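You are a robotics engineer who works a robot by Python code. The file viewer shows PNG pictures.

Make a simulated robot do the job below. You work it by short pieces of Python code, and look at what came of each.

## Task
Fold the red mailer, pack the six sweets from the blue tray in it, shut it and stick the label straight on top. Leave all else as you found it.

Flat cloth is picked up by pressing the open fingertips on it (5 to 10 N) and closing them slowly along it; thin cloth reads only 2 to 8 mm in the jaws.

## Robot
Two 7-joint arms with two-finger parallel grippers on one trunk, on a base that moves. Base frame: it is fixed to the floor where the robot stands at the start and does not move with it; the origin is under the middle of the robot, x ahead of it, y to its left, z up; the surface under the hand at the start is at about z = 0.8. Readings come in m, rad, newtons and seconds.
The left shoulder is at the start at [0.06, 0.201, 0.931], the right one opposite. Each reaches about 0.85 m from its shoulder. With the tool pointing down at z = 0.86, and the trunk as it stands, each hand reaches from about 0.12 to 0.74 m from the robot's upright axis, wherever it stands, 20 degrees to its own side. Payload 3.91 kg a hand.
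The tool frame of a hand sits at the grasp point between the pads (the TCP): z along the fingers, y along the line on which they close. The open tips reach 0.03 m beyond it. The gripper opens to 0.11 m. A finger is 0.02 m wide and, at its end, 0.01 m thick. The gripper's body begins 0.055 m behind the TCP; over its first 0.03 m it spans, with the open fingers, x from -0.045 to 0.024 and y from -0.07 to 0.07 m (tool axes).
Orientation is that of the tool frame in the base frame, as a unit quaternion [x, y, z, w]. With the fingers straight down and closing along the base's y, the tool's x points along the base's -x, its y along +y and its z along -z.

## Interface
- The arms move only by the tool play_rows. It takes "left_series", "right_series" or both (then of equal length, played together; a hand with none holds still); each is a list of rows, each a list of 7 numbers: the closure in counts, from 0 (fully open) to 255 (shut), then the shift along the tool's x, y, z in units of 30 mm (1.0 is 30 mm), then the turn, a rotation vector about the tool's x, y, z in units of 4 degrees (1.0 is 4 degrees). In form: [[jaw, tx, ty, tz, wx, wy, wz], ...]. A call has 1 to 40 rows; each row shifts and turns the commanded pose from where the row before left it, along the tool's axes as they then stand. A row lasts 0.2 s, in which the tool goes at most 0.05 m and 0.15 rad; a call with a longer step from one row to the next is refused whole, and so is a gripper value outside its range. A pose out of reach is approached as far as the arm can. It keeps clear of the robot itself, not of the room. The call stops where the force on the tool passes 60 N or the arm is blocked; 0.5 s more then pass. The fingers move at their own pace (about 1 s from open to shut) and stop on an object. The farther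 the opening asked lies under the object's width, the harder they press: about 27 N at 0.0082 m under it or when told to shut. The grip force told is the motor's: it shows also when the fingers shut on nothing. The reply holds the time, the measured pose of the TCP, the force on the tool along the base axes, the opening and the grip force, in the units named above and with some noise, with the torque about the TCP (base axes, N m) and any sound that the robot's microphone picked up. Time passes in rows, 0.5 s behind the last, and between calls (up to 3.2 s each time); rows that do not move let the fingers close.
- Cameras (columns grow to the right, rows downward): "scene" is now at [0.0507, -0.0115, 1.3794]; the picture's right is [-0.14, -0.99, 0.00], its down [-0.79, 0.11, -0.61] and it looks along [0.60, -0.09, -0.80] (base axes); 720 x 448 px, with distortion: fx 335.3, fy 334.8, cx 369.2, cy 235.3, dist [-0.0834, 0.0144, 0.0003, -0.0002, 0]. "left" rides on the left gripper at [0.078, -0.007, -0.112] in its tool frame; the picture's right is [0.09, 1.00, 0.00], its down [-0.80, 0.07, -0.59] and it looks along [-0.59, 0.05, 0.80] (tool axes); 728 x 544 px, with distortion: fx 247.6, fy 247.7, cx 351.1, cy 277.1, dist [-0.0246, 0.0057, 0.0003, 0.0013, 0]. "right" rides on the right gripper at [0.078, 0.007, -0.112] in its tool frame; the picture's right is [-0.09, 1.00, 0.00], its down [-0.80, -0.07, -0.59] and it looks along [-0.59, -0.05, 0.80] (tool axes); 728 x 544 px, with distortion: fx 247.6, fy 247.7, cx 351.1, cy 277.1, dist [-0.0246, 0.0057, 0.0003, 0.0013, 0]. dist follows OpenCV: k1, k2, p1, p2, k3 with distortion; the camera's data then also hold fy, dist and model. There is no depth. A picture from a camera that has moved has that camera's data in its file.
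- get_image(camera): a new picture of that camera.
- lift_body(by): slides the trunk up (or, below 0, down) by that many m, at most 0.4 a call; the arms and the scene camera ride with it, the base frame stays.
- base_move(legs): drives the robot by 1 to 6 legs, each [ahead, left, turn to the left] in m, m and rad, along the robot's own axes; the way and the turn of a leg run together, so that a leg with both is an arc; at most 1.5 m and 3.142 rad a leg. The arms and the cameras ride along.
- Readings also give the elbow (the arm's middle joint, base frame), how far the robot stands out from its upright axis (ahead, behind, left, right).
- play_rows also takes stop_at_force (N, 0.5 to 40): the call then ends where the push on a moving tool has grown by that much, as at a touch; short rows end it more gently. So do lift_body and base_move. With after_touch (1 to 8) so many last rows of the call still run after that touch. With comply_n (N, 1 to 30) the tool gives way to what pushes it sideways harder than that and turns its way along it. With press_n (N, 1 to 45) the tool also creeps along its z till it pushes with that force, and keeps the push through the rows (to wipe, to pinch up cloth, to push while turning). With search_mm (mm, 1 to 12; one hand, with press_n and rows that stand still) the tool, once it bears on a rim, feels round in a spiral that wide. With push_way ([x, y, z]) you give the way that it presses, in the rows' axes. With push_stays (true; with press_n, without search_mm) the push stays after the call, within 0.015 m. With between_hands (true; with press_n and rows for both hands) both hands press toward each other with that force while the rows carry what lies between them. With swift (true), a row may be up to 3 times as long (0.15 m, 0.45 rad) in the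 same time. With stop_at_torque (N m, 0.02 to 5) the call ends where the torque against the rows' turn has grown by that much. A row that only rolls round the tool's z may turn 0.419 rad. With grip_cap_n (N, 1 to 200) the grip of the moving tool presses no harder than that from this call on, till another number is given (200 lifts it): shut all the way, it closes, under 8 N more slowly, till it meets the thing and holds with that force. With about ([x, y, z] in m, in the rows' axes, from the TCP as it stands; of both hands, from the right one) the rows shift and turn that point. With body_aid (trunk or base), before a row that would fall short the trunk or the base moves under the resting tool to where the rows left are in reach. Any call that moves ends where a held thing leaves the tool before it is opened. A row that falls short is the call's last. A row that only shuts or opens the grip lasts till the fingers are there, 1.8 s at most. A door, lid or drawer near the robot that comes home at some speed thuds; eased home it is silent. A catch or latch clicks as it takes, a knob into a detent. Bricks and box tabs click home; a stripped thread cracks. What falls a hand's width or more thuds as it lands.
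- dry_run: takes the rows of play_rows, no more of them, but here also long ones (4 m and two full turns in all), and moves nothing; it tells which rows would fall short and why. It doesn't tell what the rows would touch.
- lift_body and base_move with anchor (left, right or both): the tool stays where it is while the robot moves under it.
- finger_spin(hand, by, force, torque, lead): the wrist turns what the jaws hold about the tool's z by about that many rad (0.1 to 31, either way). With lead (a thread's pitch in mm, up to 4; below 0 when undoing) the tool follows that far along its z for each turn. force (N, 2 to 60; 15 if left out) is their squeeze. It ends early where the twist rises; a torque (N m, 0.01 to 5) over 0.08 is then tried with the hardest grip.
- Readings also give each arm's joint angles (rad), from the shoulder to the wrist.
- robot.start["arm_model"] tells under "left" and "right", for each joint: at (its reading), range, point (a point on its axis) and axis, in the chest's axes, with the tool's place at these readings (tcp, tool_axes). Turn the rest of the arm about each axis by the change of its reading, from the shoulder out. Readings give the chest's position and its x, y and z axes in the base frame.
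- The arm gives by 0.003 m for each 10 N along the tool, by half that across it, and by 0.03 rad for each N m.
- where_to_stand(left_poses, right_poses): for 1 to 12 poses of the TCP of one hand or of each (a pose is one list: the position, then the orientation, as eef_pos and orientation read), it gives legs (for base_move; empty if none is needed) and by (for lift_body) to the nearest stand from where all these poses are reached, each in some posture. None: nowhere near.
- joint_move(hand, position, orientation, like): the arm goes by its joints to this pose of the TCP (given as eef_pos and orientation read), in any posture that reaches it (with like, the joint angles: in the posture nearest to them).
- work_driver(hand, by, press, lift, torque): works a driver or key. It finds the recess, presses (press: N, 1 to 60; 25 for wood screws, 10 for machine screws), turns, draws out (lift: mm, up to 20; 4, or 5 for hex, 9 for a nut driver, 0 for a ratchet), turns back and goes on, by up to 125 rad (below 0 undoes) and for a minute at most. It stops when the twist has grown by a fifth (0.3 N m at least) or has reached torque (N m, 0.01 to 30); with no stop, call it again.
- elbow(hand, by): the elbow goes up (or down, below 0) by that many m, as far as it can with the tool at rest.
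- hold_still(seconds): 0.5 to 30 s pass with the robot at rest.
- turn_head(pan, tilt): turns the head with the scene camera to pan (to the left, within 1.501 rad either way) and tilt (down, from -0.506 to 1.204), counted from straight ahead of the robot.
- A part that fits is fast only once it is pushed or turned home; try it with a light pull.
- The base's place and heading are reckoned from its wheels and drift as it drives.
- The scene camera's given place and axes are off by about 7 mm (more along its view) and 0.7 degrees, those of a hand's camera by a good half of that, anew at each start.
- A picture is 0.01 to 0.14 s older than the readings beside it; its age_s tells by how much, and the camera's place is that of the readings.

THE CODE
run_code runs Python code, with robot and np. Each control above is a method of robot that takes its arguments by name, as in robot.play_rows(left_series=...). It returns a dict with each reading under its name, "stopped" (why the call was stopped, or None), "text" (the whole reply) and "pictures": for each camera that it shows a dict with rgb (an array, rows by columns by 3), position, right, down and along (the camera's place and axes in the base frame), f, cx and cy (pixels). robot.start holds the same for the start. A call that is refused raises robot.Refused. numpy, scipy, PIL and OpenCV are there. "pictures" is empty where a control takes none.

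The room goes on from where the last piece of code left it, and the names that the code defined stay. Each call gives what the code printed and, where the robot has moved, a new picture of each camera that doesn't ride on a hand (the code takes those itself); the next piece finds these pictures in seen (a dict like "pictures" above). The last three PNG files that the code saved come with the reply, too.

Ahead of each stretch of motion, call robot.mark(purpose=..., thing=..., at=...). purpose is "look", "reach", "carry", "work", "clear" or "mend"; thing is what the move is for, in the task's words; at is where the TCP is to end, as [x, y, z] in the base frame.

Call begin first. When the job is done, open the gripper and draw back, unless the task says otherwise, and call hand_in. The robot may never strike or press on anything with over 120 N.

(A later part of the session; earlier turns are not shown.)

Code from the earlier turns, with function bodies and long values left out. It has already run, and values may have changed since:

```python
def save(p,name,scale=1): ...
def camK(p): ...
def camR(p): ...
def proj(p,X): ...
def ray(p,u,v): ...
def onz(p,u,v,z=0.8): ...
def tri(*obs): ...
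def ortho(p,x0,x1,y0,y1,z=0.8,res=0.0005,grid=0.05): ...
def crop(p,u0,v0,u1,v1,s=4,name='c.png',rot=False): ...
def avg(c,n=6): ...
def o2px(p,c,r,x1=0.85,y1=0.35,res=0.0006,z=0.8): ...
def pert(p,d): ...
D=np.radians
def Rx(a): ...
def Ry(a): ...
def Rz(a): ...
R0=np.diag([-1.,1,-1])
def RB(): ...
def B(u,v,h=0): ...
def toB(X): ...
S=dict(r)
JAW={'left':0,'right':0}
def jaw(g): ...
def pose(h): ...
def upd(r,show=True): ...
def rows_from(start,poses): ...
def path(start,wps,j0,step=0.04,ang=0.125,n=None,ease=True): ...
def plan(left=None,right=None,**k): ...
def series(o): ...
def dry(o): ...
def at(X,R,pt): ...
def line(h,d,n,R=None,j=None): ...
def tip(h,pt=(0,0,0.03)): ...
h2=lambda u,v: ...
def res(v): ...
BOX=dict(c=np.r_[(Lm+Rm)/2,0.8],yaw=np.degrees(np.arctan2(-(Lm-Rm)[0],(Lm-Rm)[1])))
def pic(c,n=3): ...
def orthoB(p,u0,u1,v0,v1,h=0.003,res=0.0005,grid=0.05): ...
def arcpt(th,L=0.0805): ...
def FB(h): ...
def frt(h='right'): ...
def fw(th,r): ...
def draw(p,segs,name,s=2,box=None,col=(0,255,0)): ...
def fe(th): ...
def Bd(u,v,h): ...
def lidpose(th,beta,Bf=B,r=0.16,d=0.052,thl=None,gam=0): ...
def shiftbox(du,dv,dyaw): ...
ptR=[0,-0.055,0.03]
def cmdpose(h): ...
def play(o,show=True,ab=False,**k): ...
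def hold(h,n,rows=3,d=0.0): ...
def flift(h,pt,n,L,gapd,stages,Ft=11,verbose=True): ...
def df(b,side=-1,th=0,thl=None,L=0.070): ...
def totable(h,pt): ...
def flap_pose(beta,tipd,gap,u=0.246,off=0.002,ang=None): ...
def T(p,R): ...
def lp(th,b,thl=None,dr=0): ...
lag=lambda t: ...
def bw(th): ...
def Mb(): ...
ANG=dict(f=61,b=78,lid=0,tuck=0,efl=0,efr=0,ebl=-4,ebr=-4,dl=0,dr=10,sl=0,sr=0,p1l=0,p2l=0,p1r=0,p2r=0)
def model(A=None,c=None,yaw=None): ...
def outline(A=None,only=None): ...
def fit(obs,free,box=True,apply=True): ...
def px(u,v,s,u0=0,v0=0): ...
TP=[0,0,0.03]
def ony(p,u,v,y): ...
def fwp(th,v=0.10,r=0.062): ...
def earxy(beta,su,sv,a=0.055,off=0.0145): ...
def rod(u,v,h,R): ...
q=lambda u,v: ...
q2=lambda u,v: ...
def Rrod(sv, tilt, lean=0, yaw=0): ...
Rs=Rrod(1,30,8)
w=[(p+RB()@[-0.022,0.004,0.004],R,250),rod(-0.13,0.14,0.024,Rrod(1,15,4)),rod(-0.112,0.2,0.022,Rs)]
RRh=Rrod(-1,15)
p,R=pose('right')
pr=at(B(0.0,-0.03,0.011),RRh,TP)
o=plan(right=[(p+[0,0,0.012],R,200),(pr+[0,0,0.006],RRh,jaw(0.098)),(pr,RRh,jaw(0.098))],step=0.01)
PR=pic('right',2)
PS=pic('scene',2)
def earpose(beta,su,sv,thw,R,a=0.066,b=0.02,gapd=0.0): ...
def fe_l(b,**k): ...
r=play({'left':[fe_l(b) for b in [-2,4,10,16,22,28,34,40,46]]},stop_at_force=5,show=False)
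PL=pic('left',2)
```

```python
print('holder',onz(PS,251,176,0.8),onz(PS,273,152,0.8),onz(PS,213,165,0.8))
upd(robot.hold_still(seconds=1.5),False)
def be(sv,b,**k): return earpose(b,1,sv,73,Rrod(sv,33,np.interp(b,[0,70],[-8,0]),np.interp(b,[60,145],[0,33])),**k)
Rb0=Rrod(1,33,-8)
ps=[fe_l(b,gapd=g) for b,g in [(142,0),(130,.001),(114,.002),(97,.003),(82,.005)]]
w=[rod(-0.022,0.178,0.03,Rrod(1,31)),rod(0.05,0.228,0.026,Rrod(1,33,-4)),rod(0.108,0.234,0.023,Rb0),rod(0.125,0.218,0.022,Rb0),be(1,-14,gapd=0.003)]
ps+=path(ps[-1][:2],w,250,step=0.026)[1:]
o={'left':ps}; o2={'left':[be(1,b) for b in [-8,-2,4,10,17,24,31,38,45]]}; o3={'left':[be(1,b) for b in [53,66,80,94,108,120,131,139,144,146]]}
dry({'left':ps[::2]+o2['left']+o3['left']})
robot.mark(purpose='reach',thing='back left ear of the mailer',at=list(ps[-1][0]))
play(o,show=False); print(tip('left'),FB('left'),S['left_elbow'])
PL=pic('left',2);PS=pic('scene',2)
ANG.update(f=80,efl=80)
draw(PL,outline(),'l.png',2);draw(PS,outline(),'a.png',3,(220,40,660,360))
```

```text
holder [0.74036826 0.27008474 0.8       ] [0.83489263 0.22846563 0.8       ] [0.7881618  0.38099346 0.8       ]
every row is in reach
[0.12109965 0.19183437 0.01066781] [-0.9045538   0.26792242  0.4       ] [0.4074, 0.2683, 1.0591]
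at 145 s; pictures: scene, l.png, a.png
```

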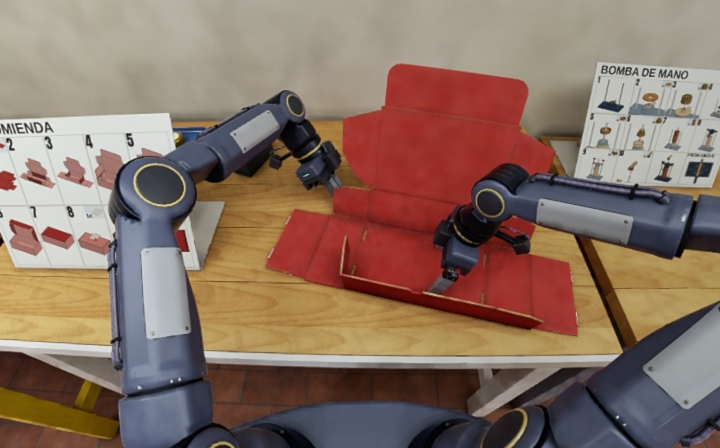

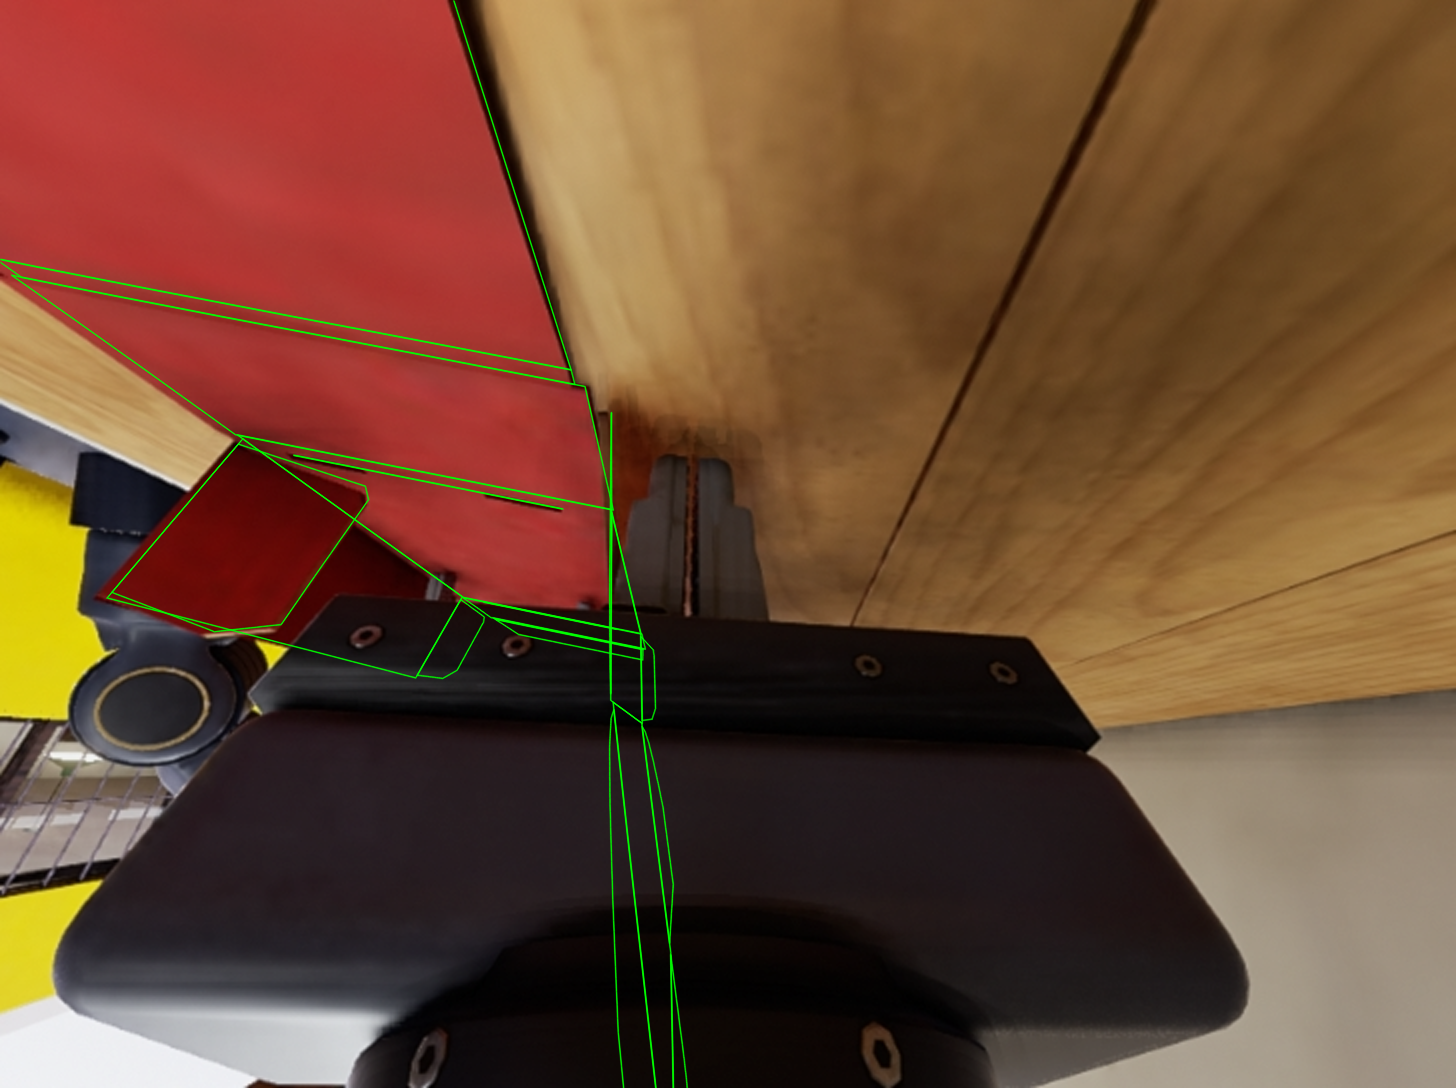

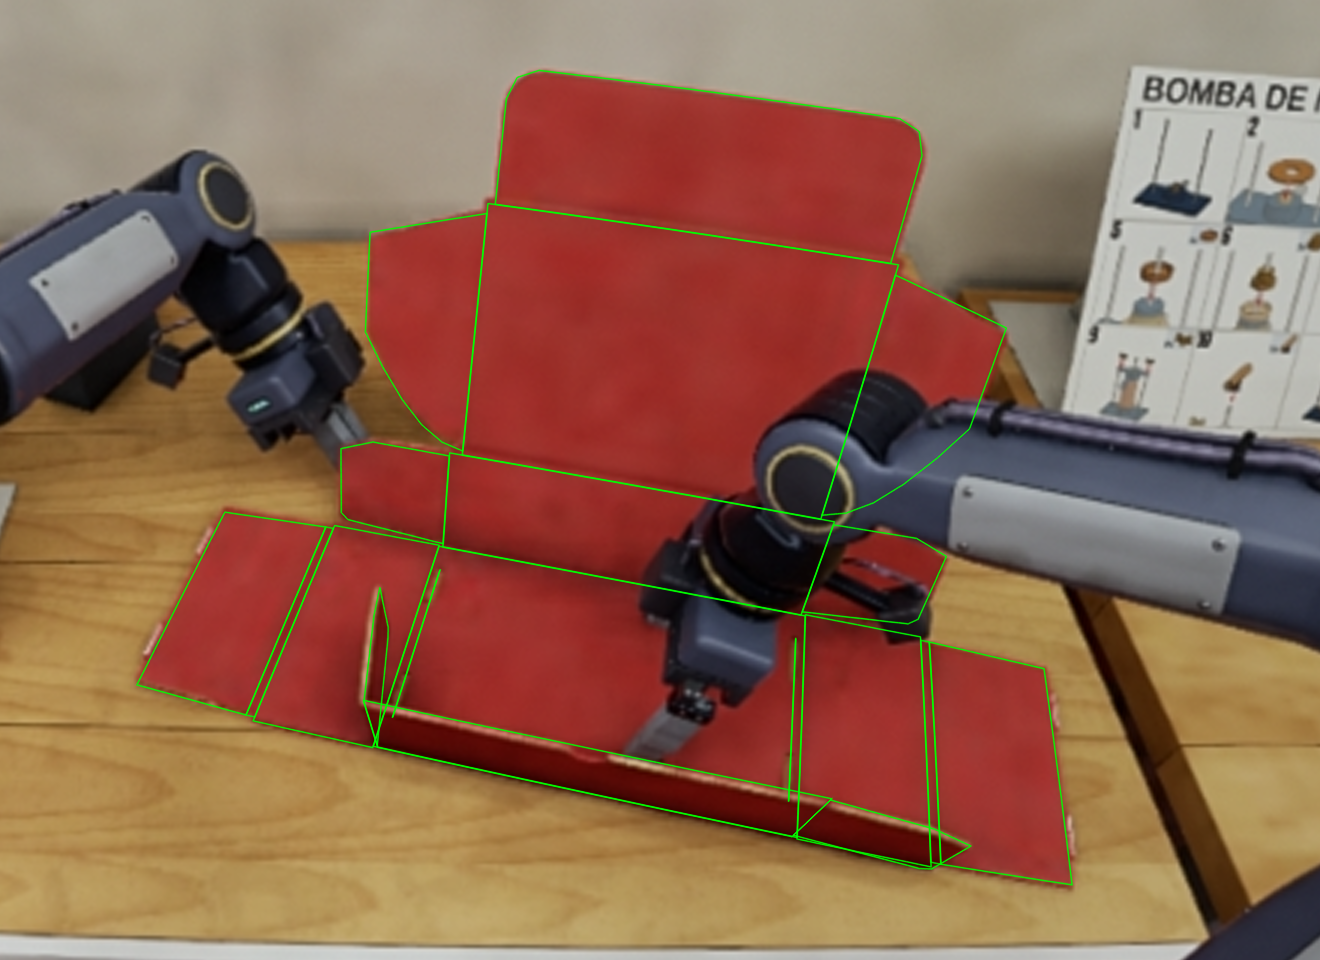

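```python
robot.mark(purpose='work',thing='fold in the back left ear of the mailer',at=list(o3['left'][-1][0]))
r=play(o2,stop_at_force=5,show=False); print(tip('left'),FB('left'),FB('right'))
if not r['stopped']:
    play(o3,show=False); print(tip('left'),FB('left'),FB('right'))
PL=pic('left',2);PS=pic('scene',2)
draw(PL,[(s_,c) for t,c in [(130,(0,255,0)),(145,(255,255,0))] for s_ in outline({'ebl':t},['b','ebl','slotl'])],'l.png',2)
```

```text
[0.05716106 0.18708365 0.03150377] [ 0.56200429 -0.15540651 -0.7       ] [-2.30321237 -4.79011616 22.6       ]
[0.0486249  0.08261448 0.03473289] [0.49795602 0.44948838 1.3       ] [-1.75178691 -4.53334784 24.1       ]
at 151 s; pictures: scene, l.png
```

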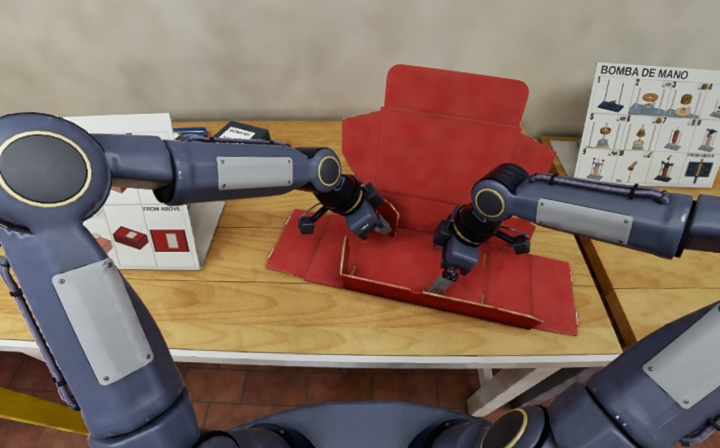

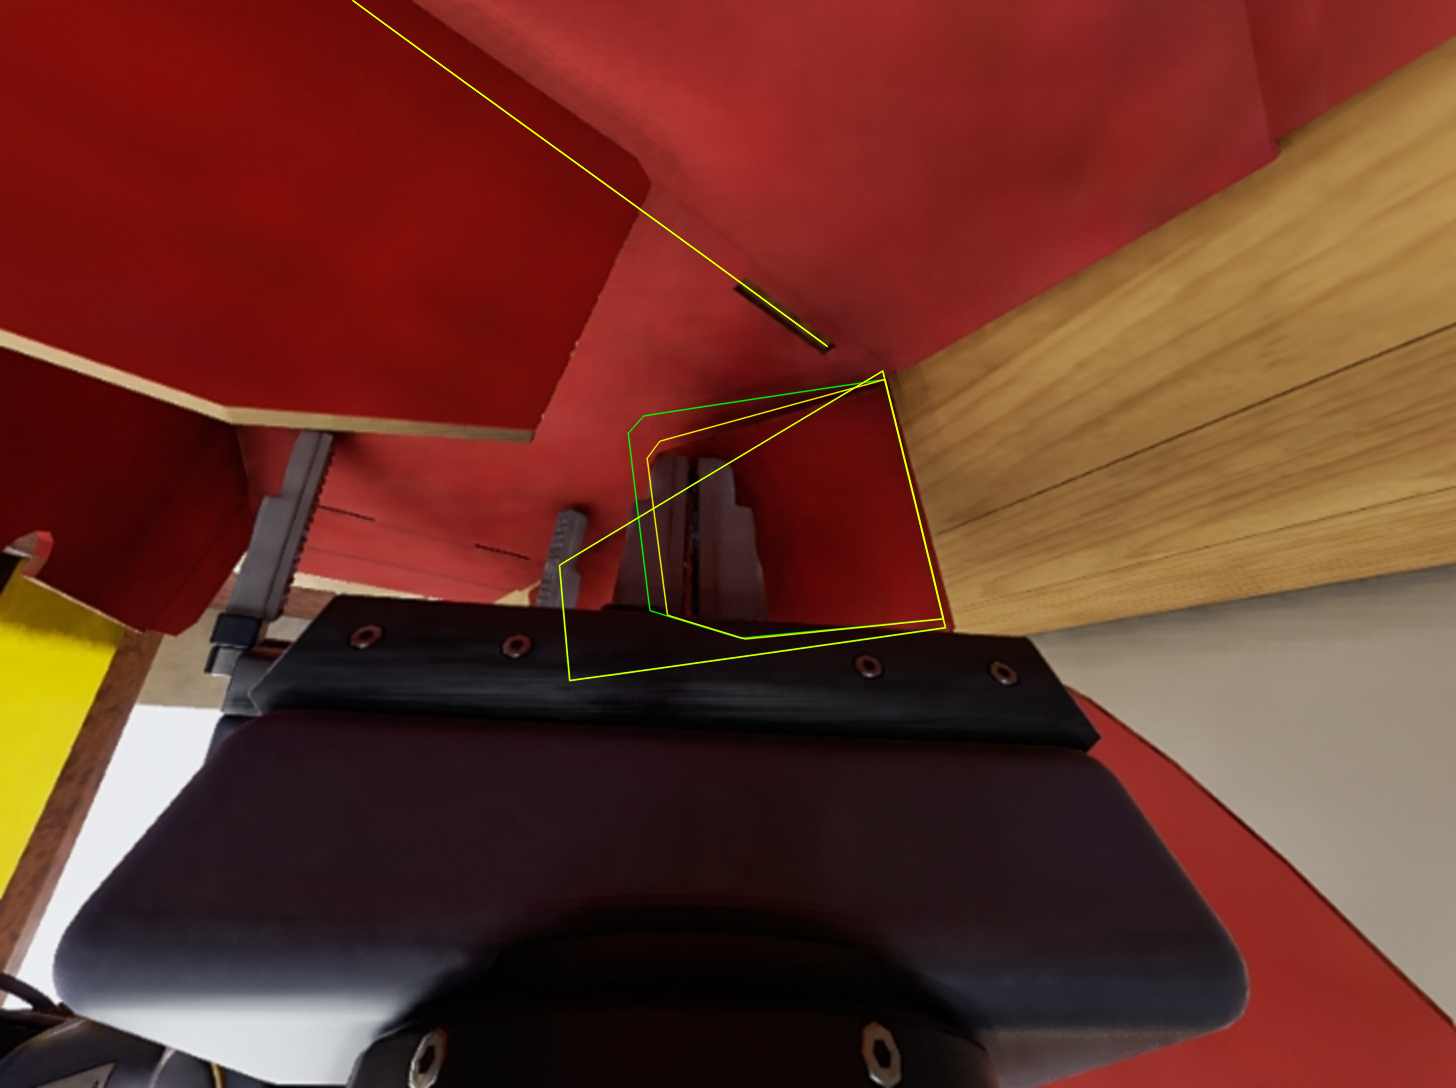

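```python
upd(robot.hold_still(seconds=1.5),False)
GL=0.07; ptL=[0,GL/2,0.03]
RLs=RB()@Rx(-4)@R0
pd=at(B(0,0.306,0.004),RLs,ptL)
ps=[be(1,b,gapd=g) for b,g in [(142,0),(130,.001),(114,.002),(97,.003),(82,.005)]]
R1=RB()@Rx(-24)@Rz(-62)@R0
w=[rod(0.024,0.195,0.04,R1),(pd+[0,0,0.03],RB()@Rx(-8)@Rz(-15)@R0,jaw(GL)),(pd,RLs,jaw(GL))]
ps+=path(ps[-1][:2],w,250,step=0.03)[1:]
o={'left':ps}; dry(o)
robot.mark(purpose='reach',thing='edge of the left side wall of the mailer',at=list(pd))
play(o,show=False); print(tip('left',ptL),S['left_finger_gap'],S['left_elbow'])
PL=pic('left',2);PS=pic('scene',2)
ANG.update(f=78,efl=79,ebl=80)
draw(PL,outline(),'l.png',2);draw(PS,outline(),'a.png',3,(220,40,660,360))
```

```text
every row is in reach
[-2.67484407e-04  3.06262902e-01  5.15336458e-03] 0.0699 [0.2903, 0.2667, 1.2006]
at 156 s; pictures: scene, l.png, a.png
```

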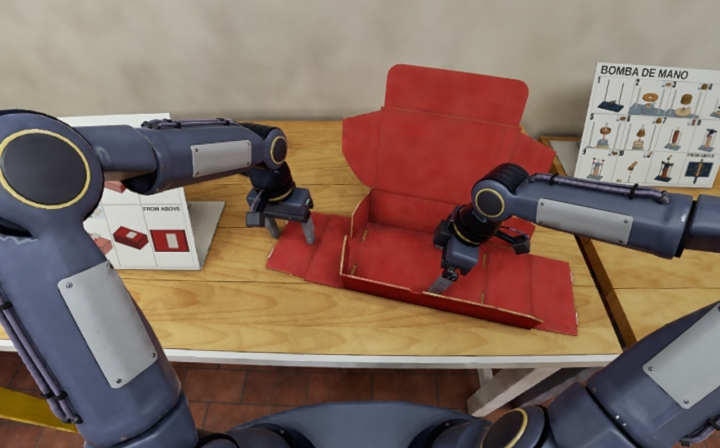

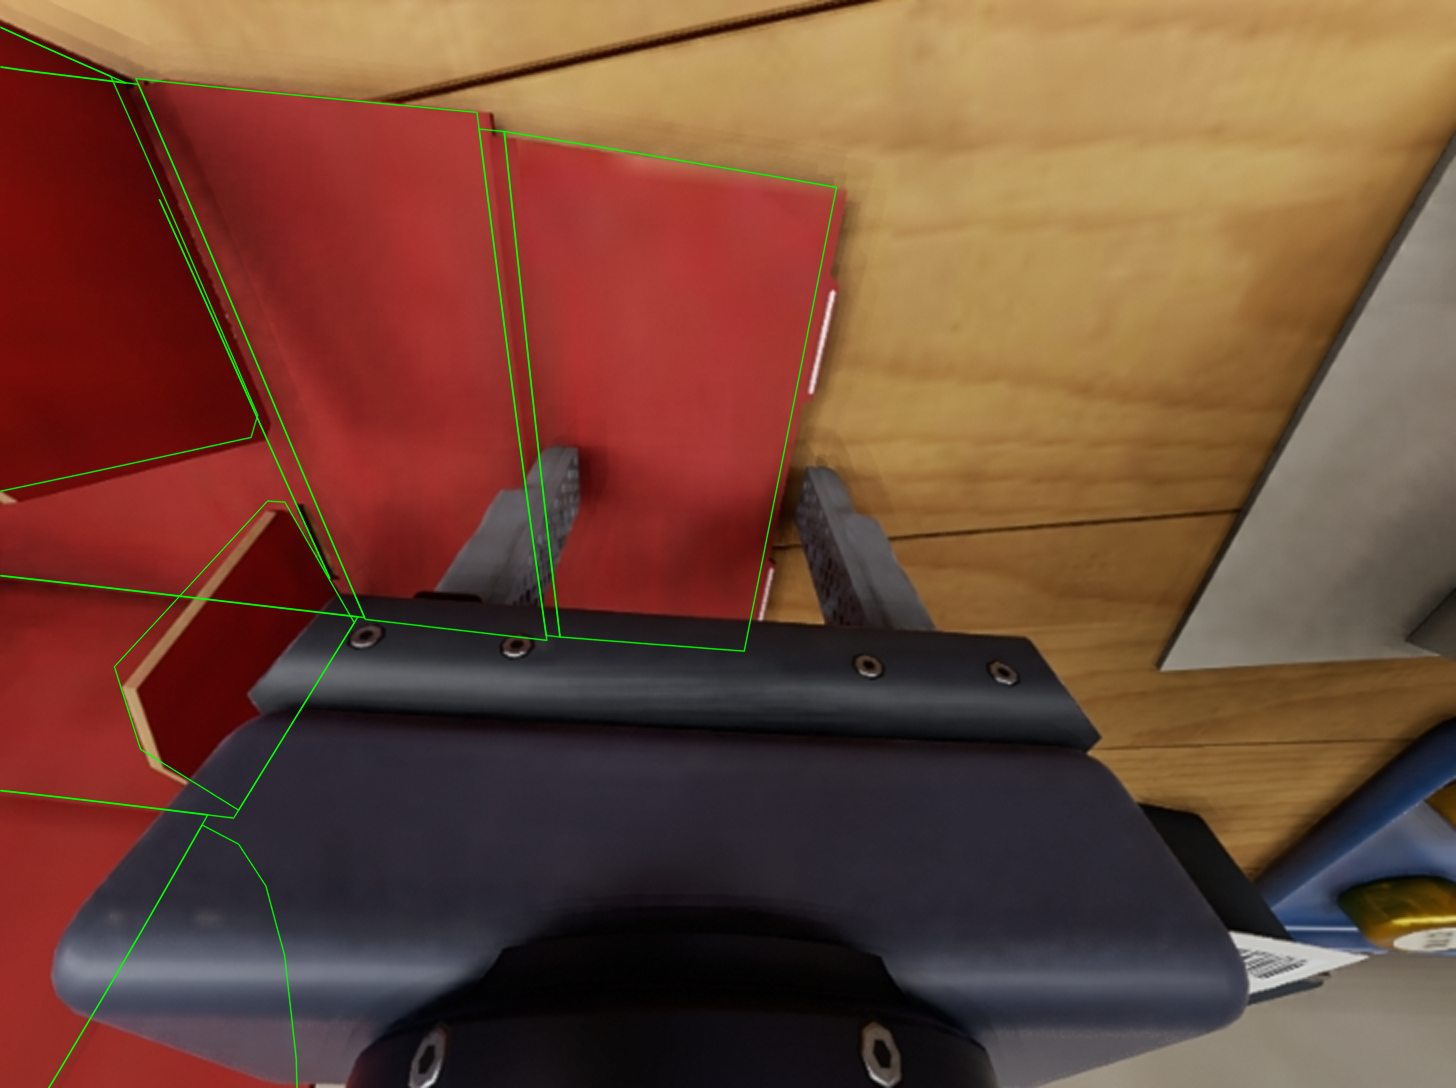

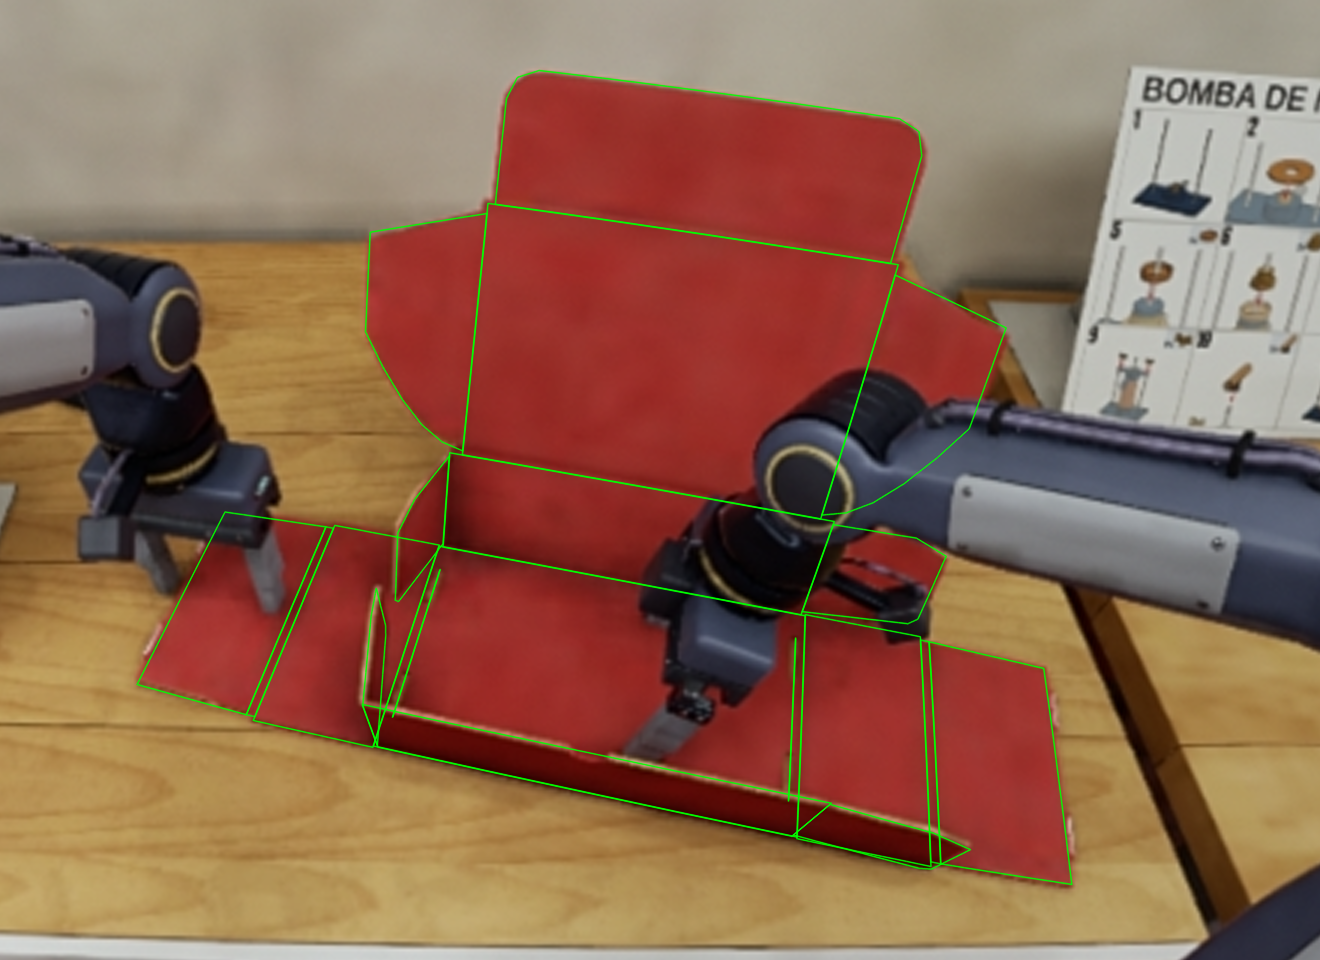

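```python
totable('left',ptL)
g=tip('left',ptL)[1]-0.3005; print(g)
robot.mark(purpose='work',thing='raise the left side wall of the mailer',at=list(B(0,0.2,0.11)))
st,ok=flift('left',ptL,[0,-1,0],0.085,g,[(6,3),(14,3),(24,4)],Ft=10)
print(ok,FB('left'),FB('right'))
PL=pic('left',2);PS=pic('scene',2)
draw(PL,outline({'sl':0,'p1l':12,'p2l':12},['sl','pl','il']),'l.png',2);crop(PS,240,170,400,320,6,'c.png')
```

```text
>> stopped in row 6 (left hand): the force on the tool changed by as much as was asked; the commanded pose now lies on the row's line, as far along as the tool got
table [0.0008 0.3056 0.001 ]
0.005100277286097132
seat [-0.0003  0.2999  0.0015] [-0.2  8.6  3.6]
6 [-0.0005  0.2997  0.0068] [ 4.232 10.035  1.043  0.085]
14 [-2.000e-04  2.969e-01  1.960e-02] [13.08  10.637  0.624  0.084]
24 [-0.0003  0.2915  0.0372] [25.612  7.979  1.274  0.085]
True [0.23791171 7.74554052 2.3       ] [-2.12664819 -5.05246153 23.9       ]
at 162 s; pictures: scene, l.png, c.png
```

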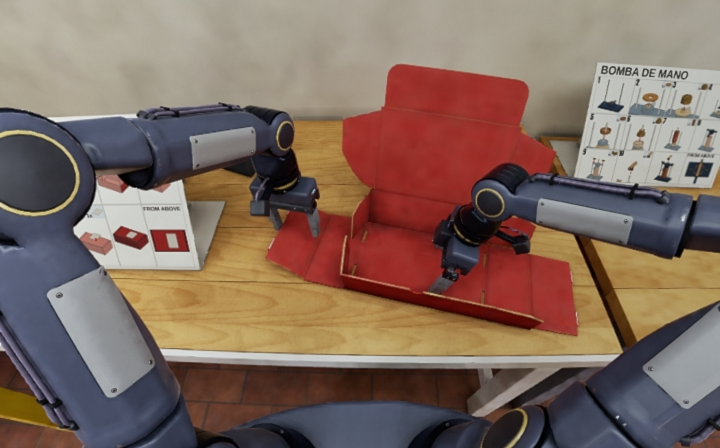

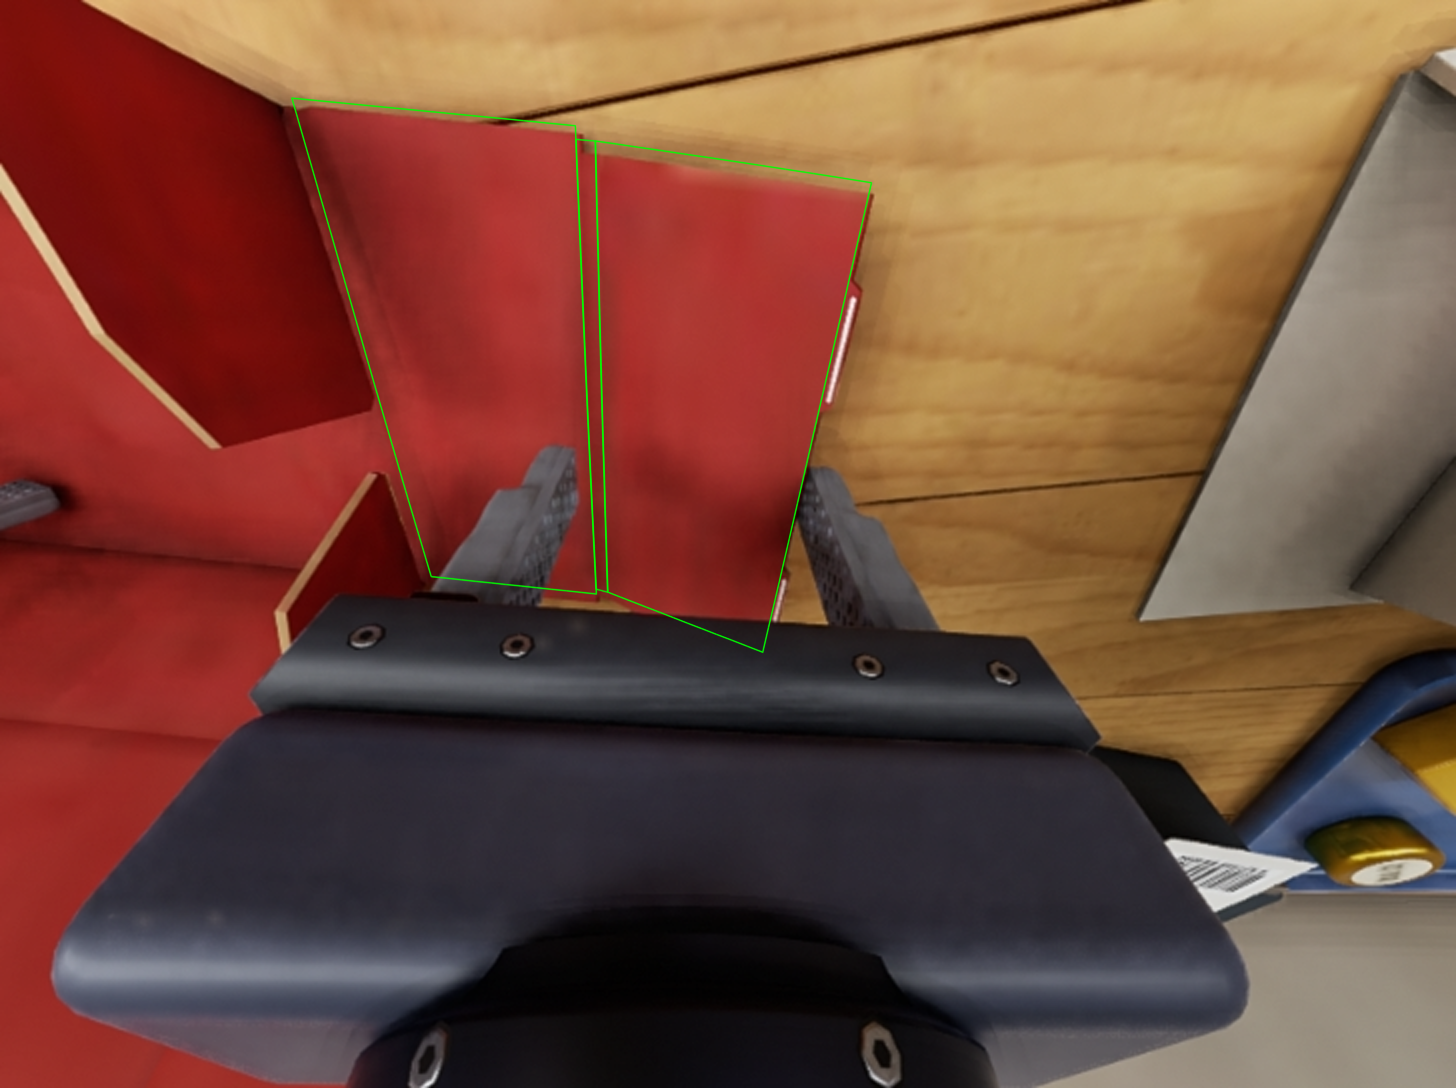

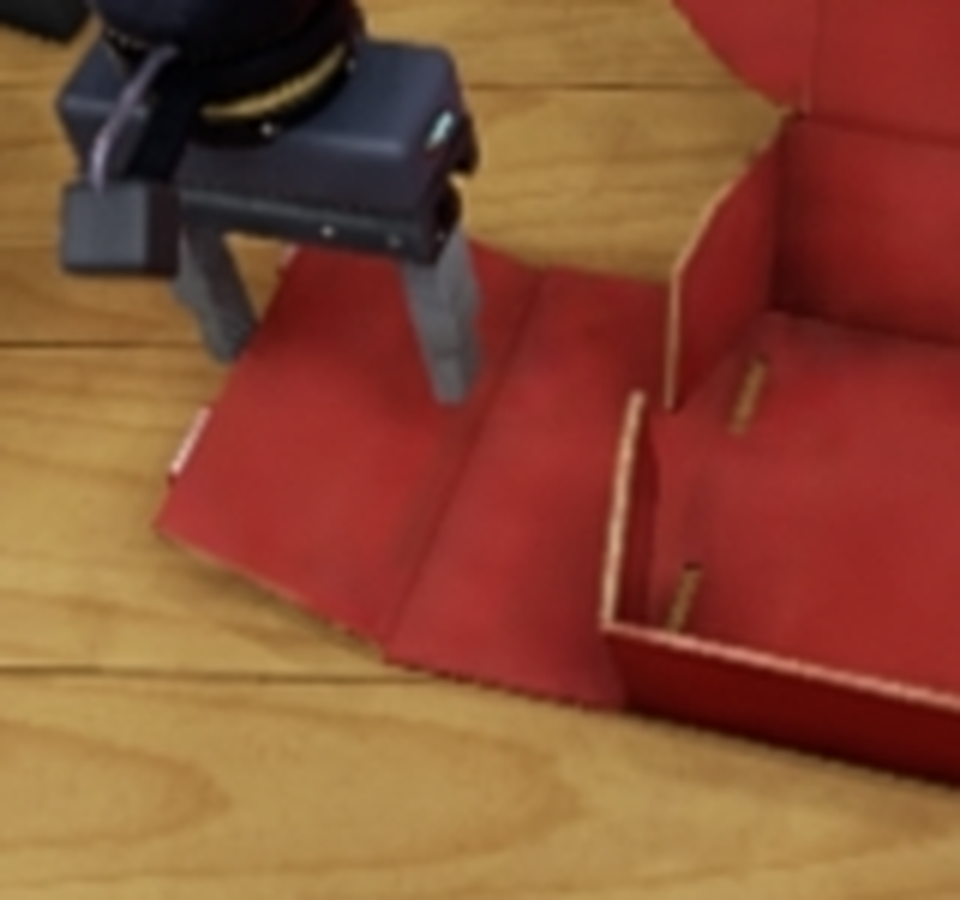

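```python
def cont(h,st,n,L,stages,Ft):
    n=np.array(n,float); N=RB()@n; Z=np.array([0,0,1.]); ap=lambda t:N*L*(1-np.cos(D(t)))+Z*L*np.sin(D(t))
    for tgt,m in stages:
        p,R=pose(h); th,Fr,_,_=st()
        corr=np.clip((Ft+1.5-Fr)*0.0003,0,0.002)*(N*np.cos(D(th))-Z*np.sin(D(th)))
        play({h:[(p+ap(t)-ap(th)+corr*(i+1)/m,R,JAW[h]) for i,t in enumerate(np.linspace(th,tgt,m+1)[1:])]},show=False)
        print(tgt,tip(h,ptL if h=='left' else ptR).round(4),np.round(st(),3))
        if np.hypot(*st()[1:3])<1.2: return False
    return True
ok=cont('left',st,[0,-1,0],0.084,[(44,5),(66,5)],9)
PL=pic('left',2);PS=pic('scene',2)
draw(PL,outline({'sl':0,'p1l':33,'p2l':33},['sl','pl','il']),'l.png',2);crop(PS,240,170,400,320,6,'c.png')
```

```text
44 [0.0004 0.2741 0.0593] [44.837  6.87   1.191  0.083]
66 [-0.0004  0.2466  0.0755] [67.079  1.417  2.068  0.081]
at 165 s; pictures: scene, l.png, c.png
```

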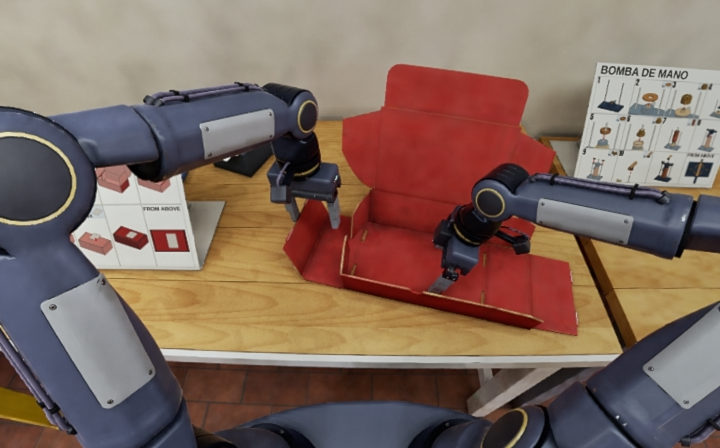

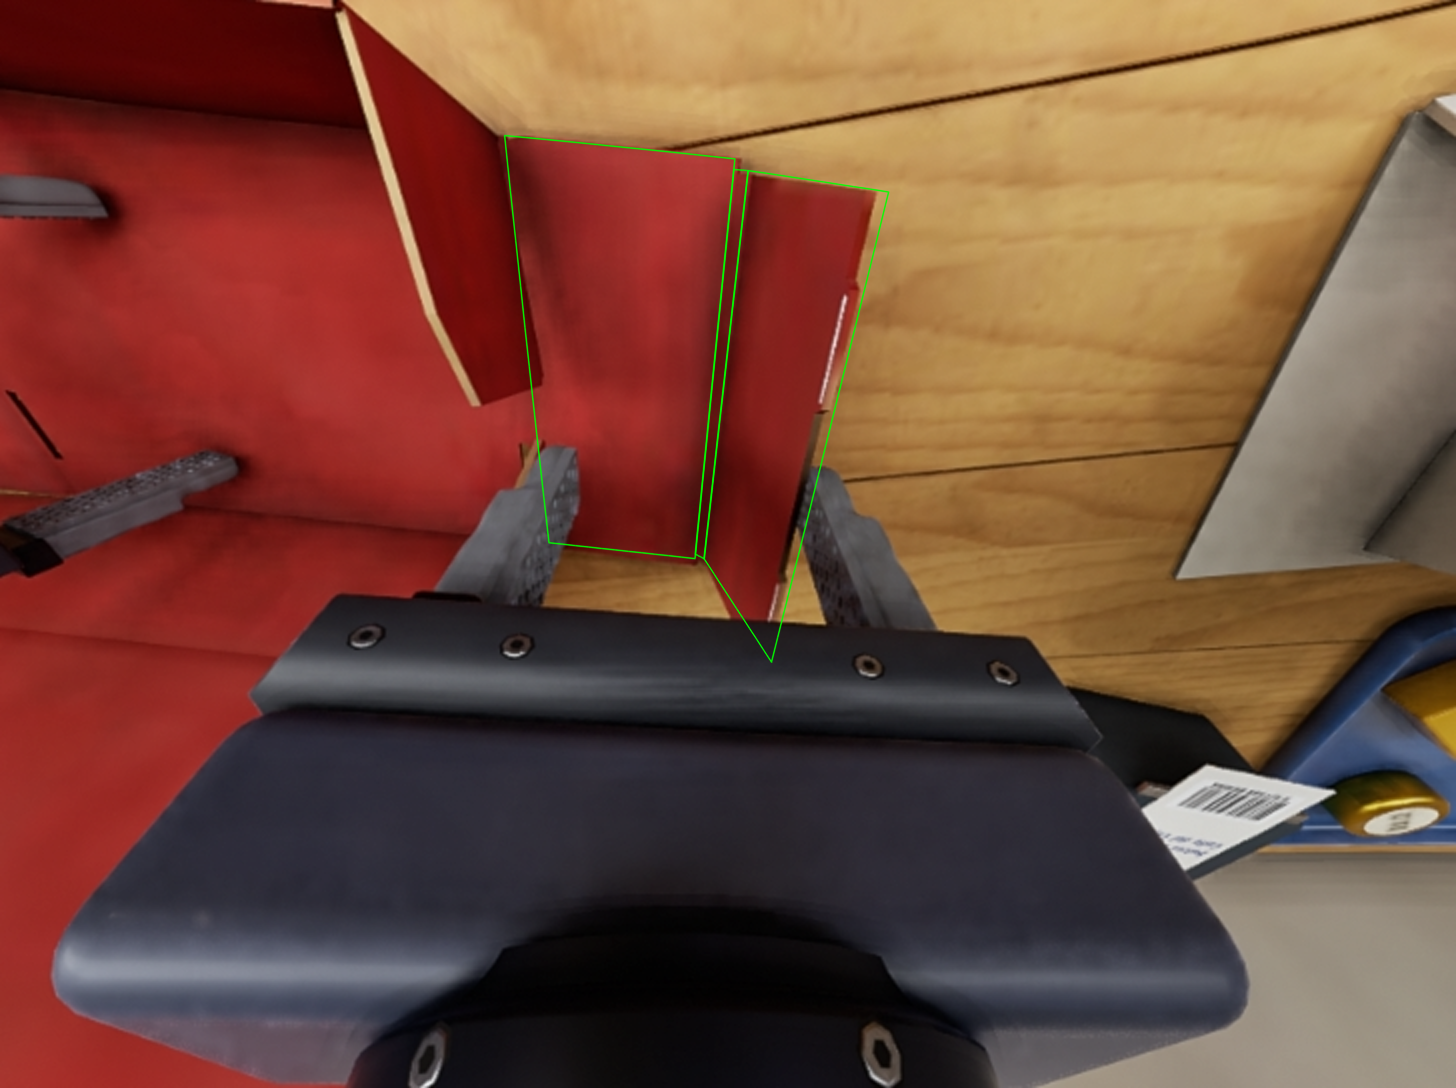

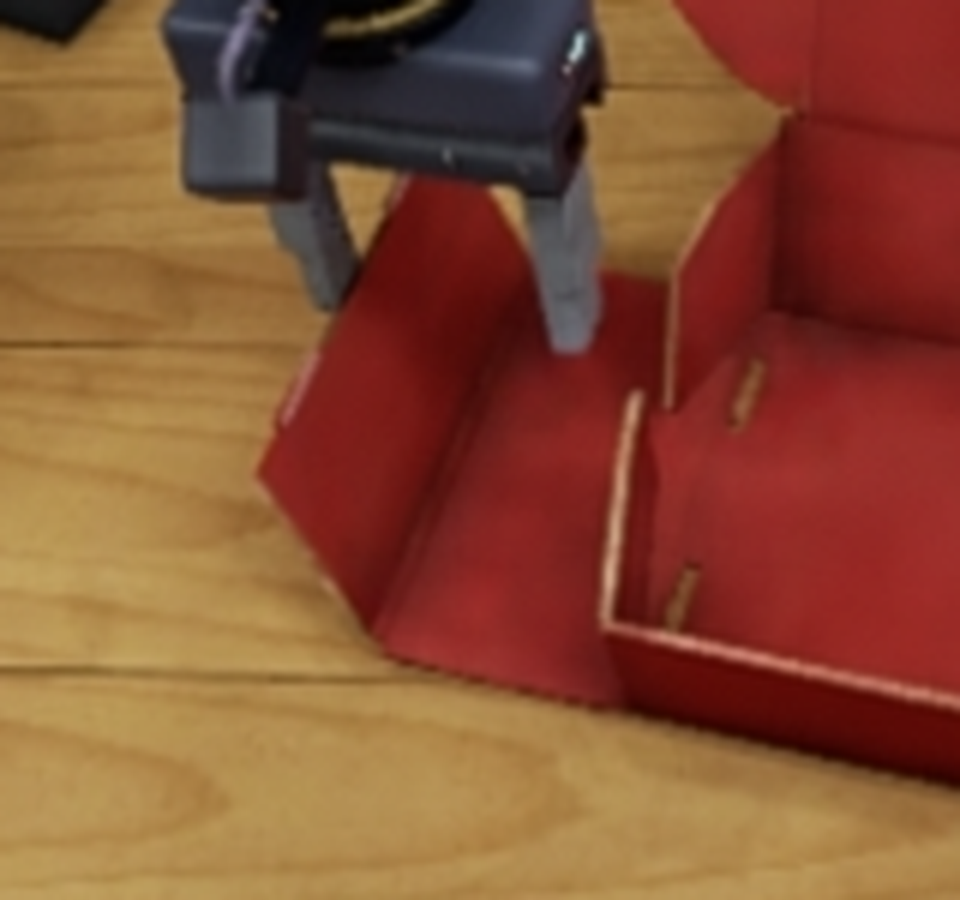

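```python
def side_pose(sv,v,h,gap,finger,tilt=4,u=0.0):
    """finger 'o': outer pad tip at (v,h); 'i': inner finger's pad tip at (v,h)"""
    R=RB()@Rx(-sv*tilt)@R0; s=sv*(1 if finger=='o' else -1)
    return at(B(u,sv*v,h),R,[0,s*gap/2,0.03]),R,jaw(gap)
ps=[side_pose(1,v,h,g,'o') for v,h,g in [(.238,.074,.06),(.226,.074,.05),(.213,.077,.04),(.20,.081,.035),(.19,.083,.035),(.184,.085,.035),(.183,.085,.035)]]
play({'left':ps},show=False); print(tip('left',[0,.0175,.03]),FB('left'))
PLa=pic('left',1)
robot.mark(purpose='reach',thing='outer face of the left inner wall',at=list(side_pose(1,.29,.085,.035,'i')[0]))
ps=[side_pose(1,v,h,.035,'o') for v,h in [(.19,.085),(.207,.085),(.23,.082),(.255,.081),(.277,.088),(.30,.093),(.32,.091),(.328,.086)]]
play({'left':ps},show=False); print(tip('left',[0,.0175,.03]),FB('left'))
PL=pic('left',2);PS=pic('scene',2)
draw(PLa,outline({'sl':10,'p1l':53,'p2l':53},['sl','pl','il']),'a.png',2)
draw(PL,outline({'sl':3,'p1l':27,'p2l':27},['sl','pl','il']),'l.png',2)
```

```text
[0.00037509 0.1804098  0.08621181] [ 0.08077941  1.579074   -0.1       ]
[0.00051279 0.32870597 0.08563813] [ 0.32139185  0.71183374 -0.3       ]
at 169 s; pictures: scene, a.png, l.png
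```

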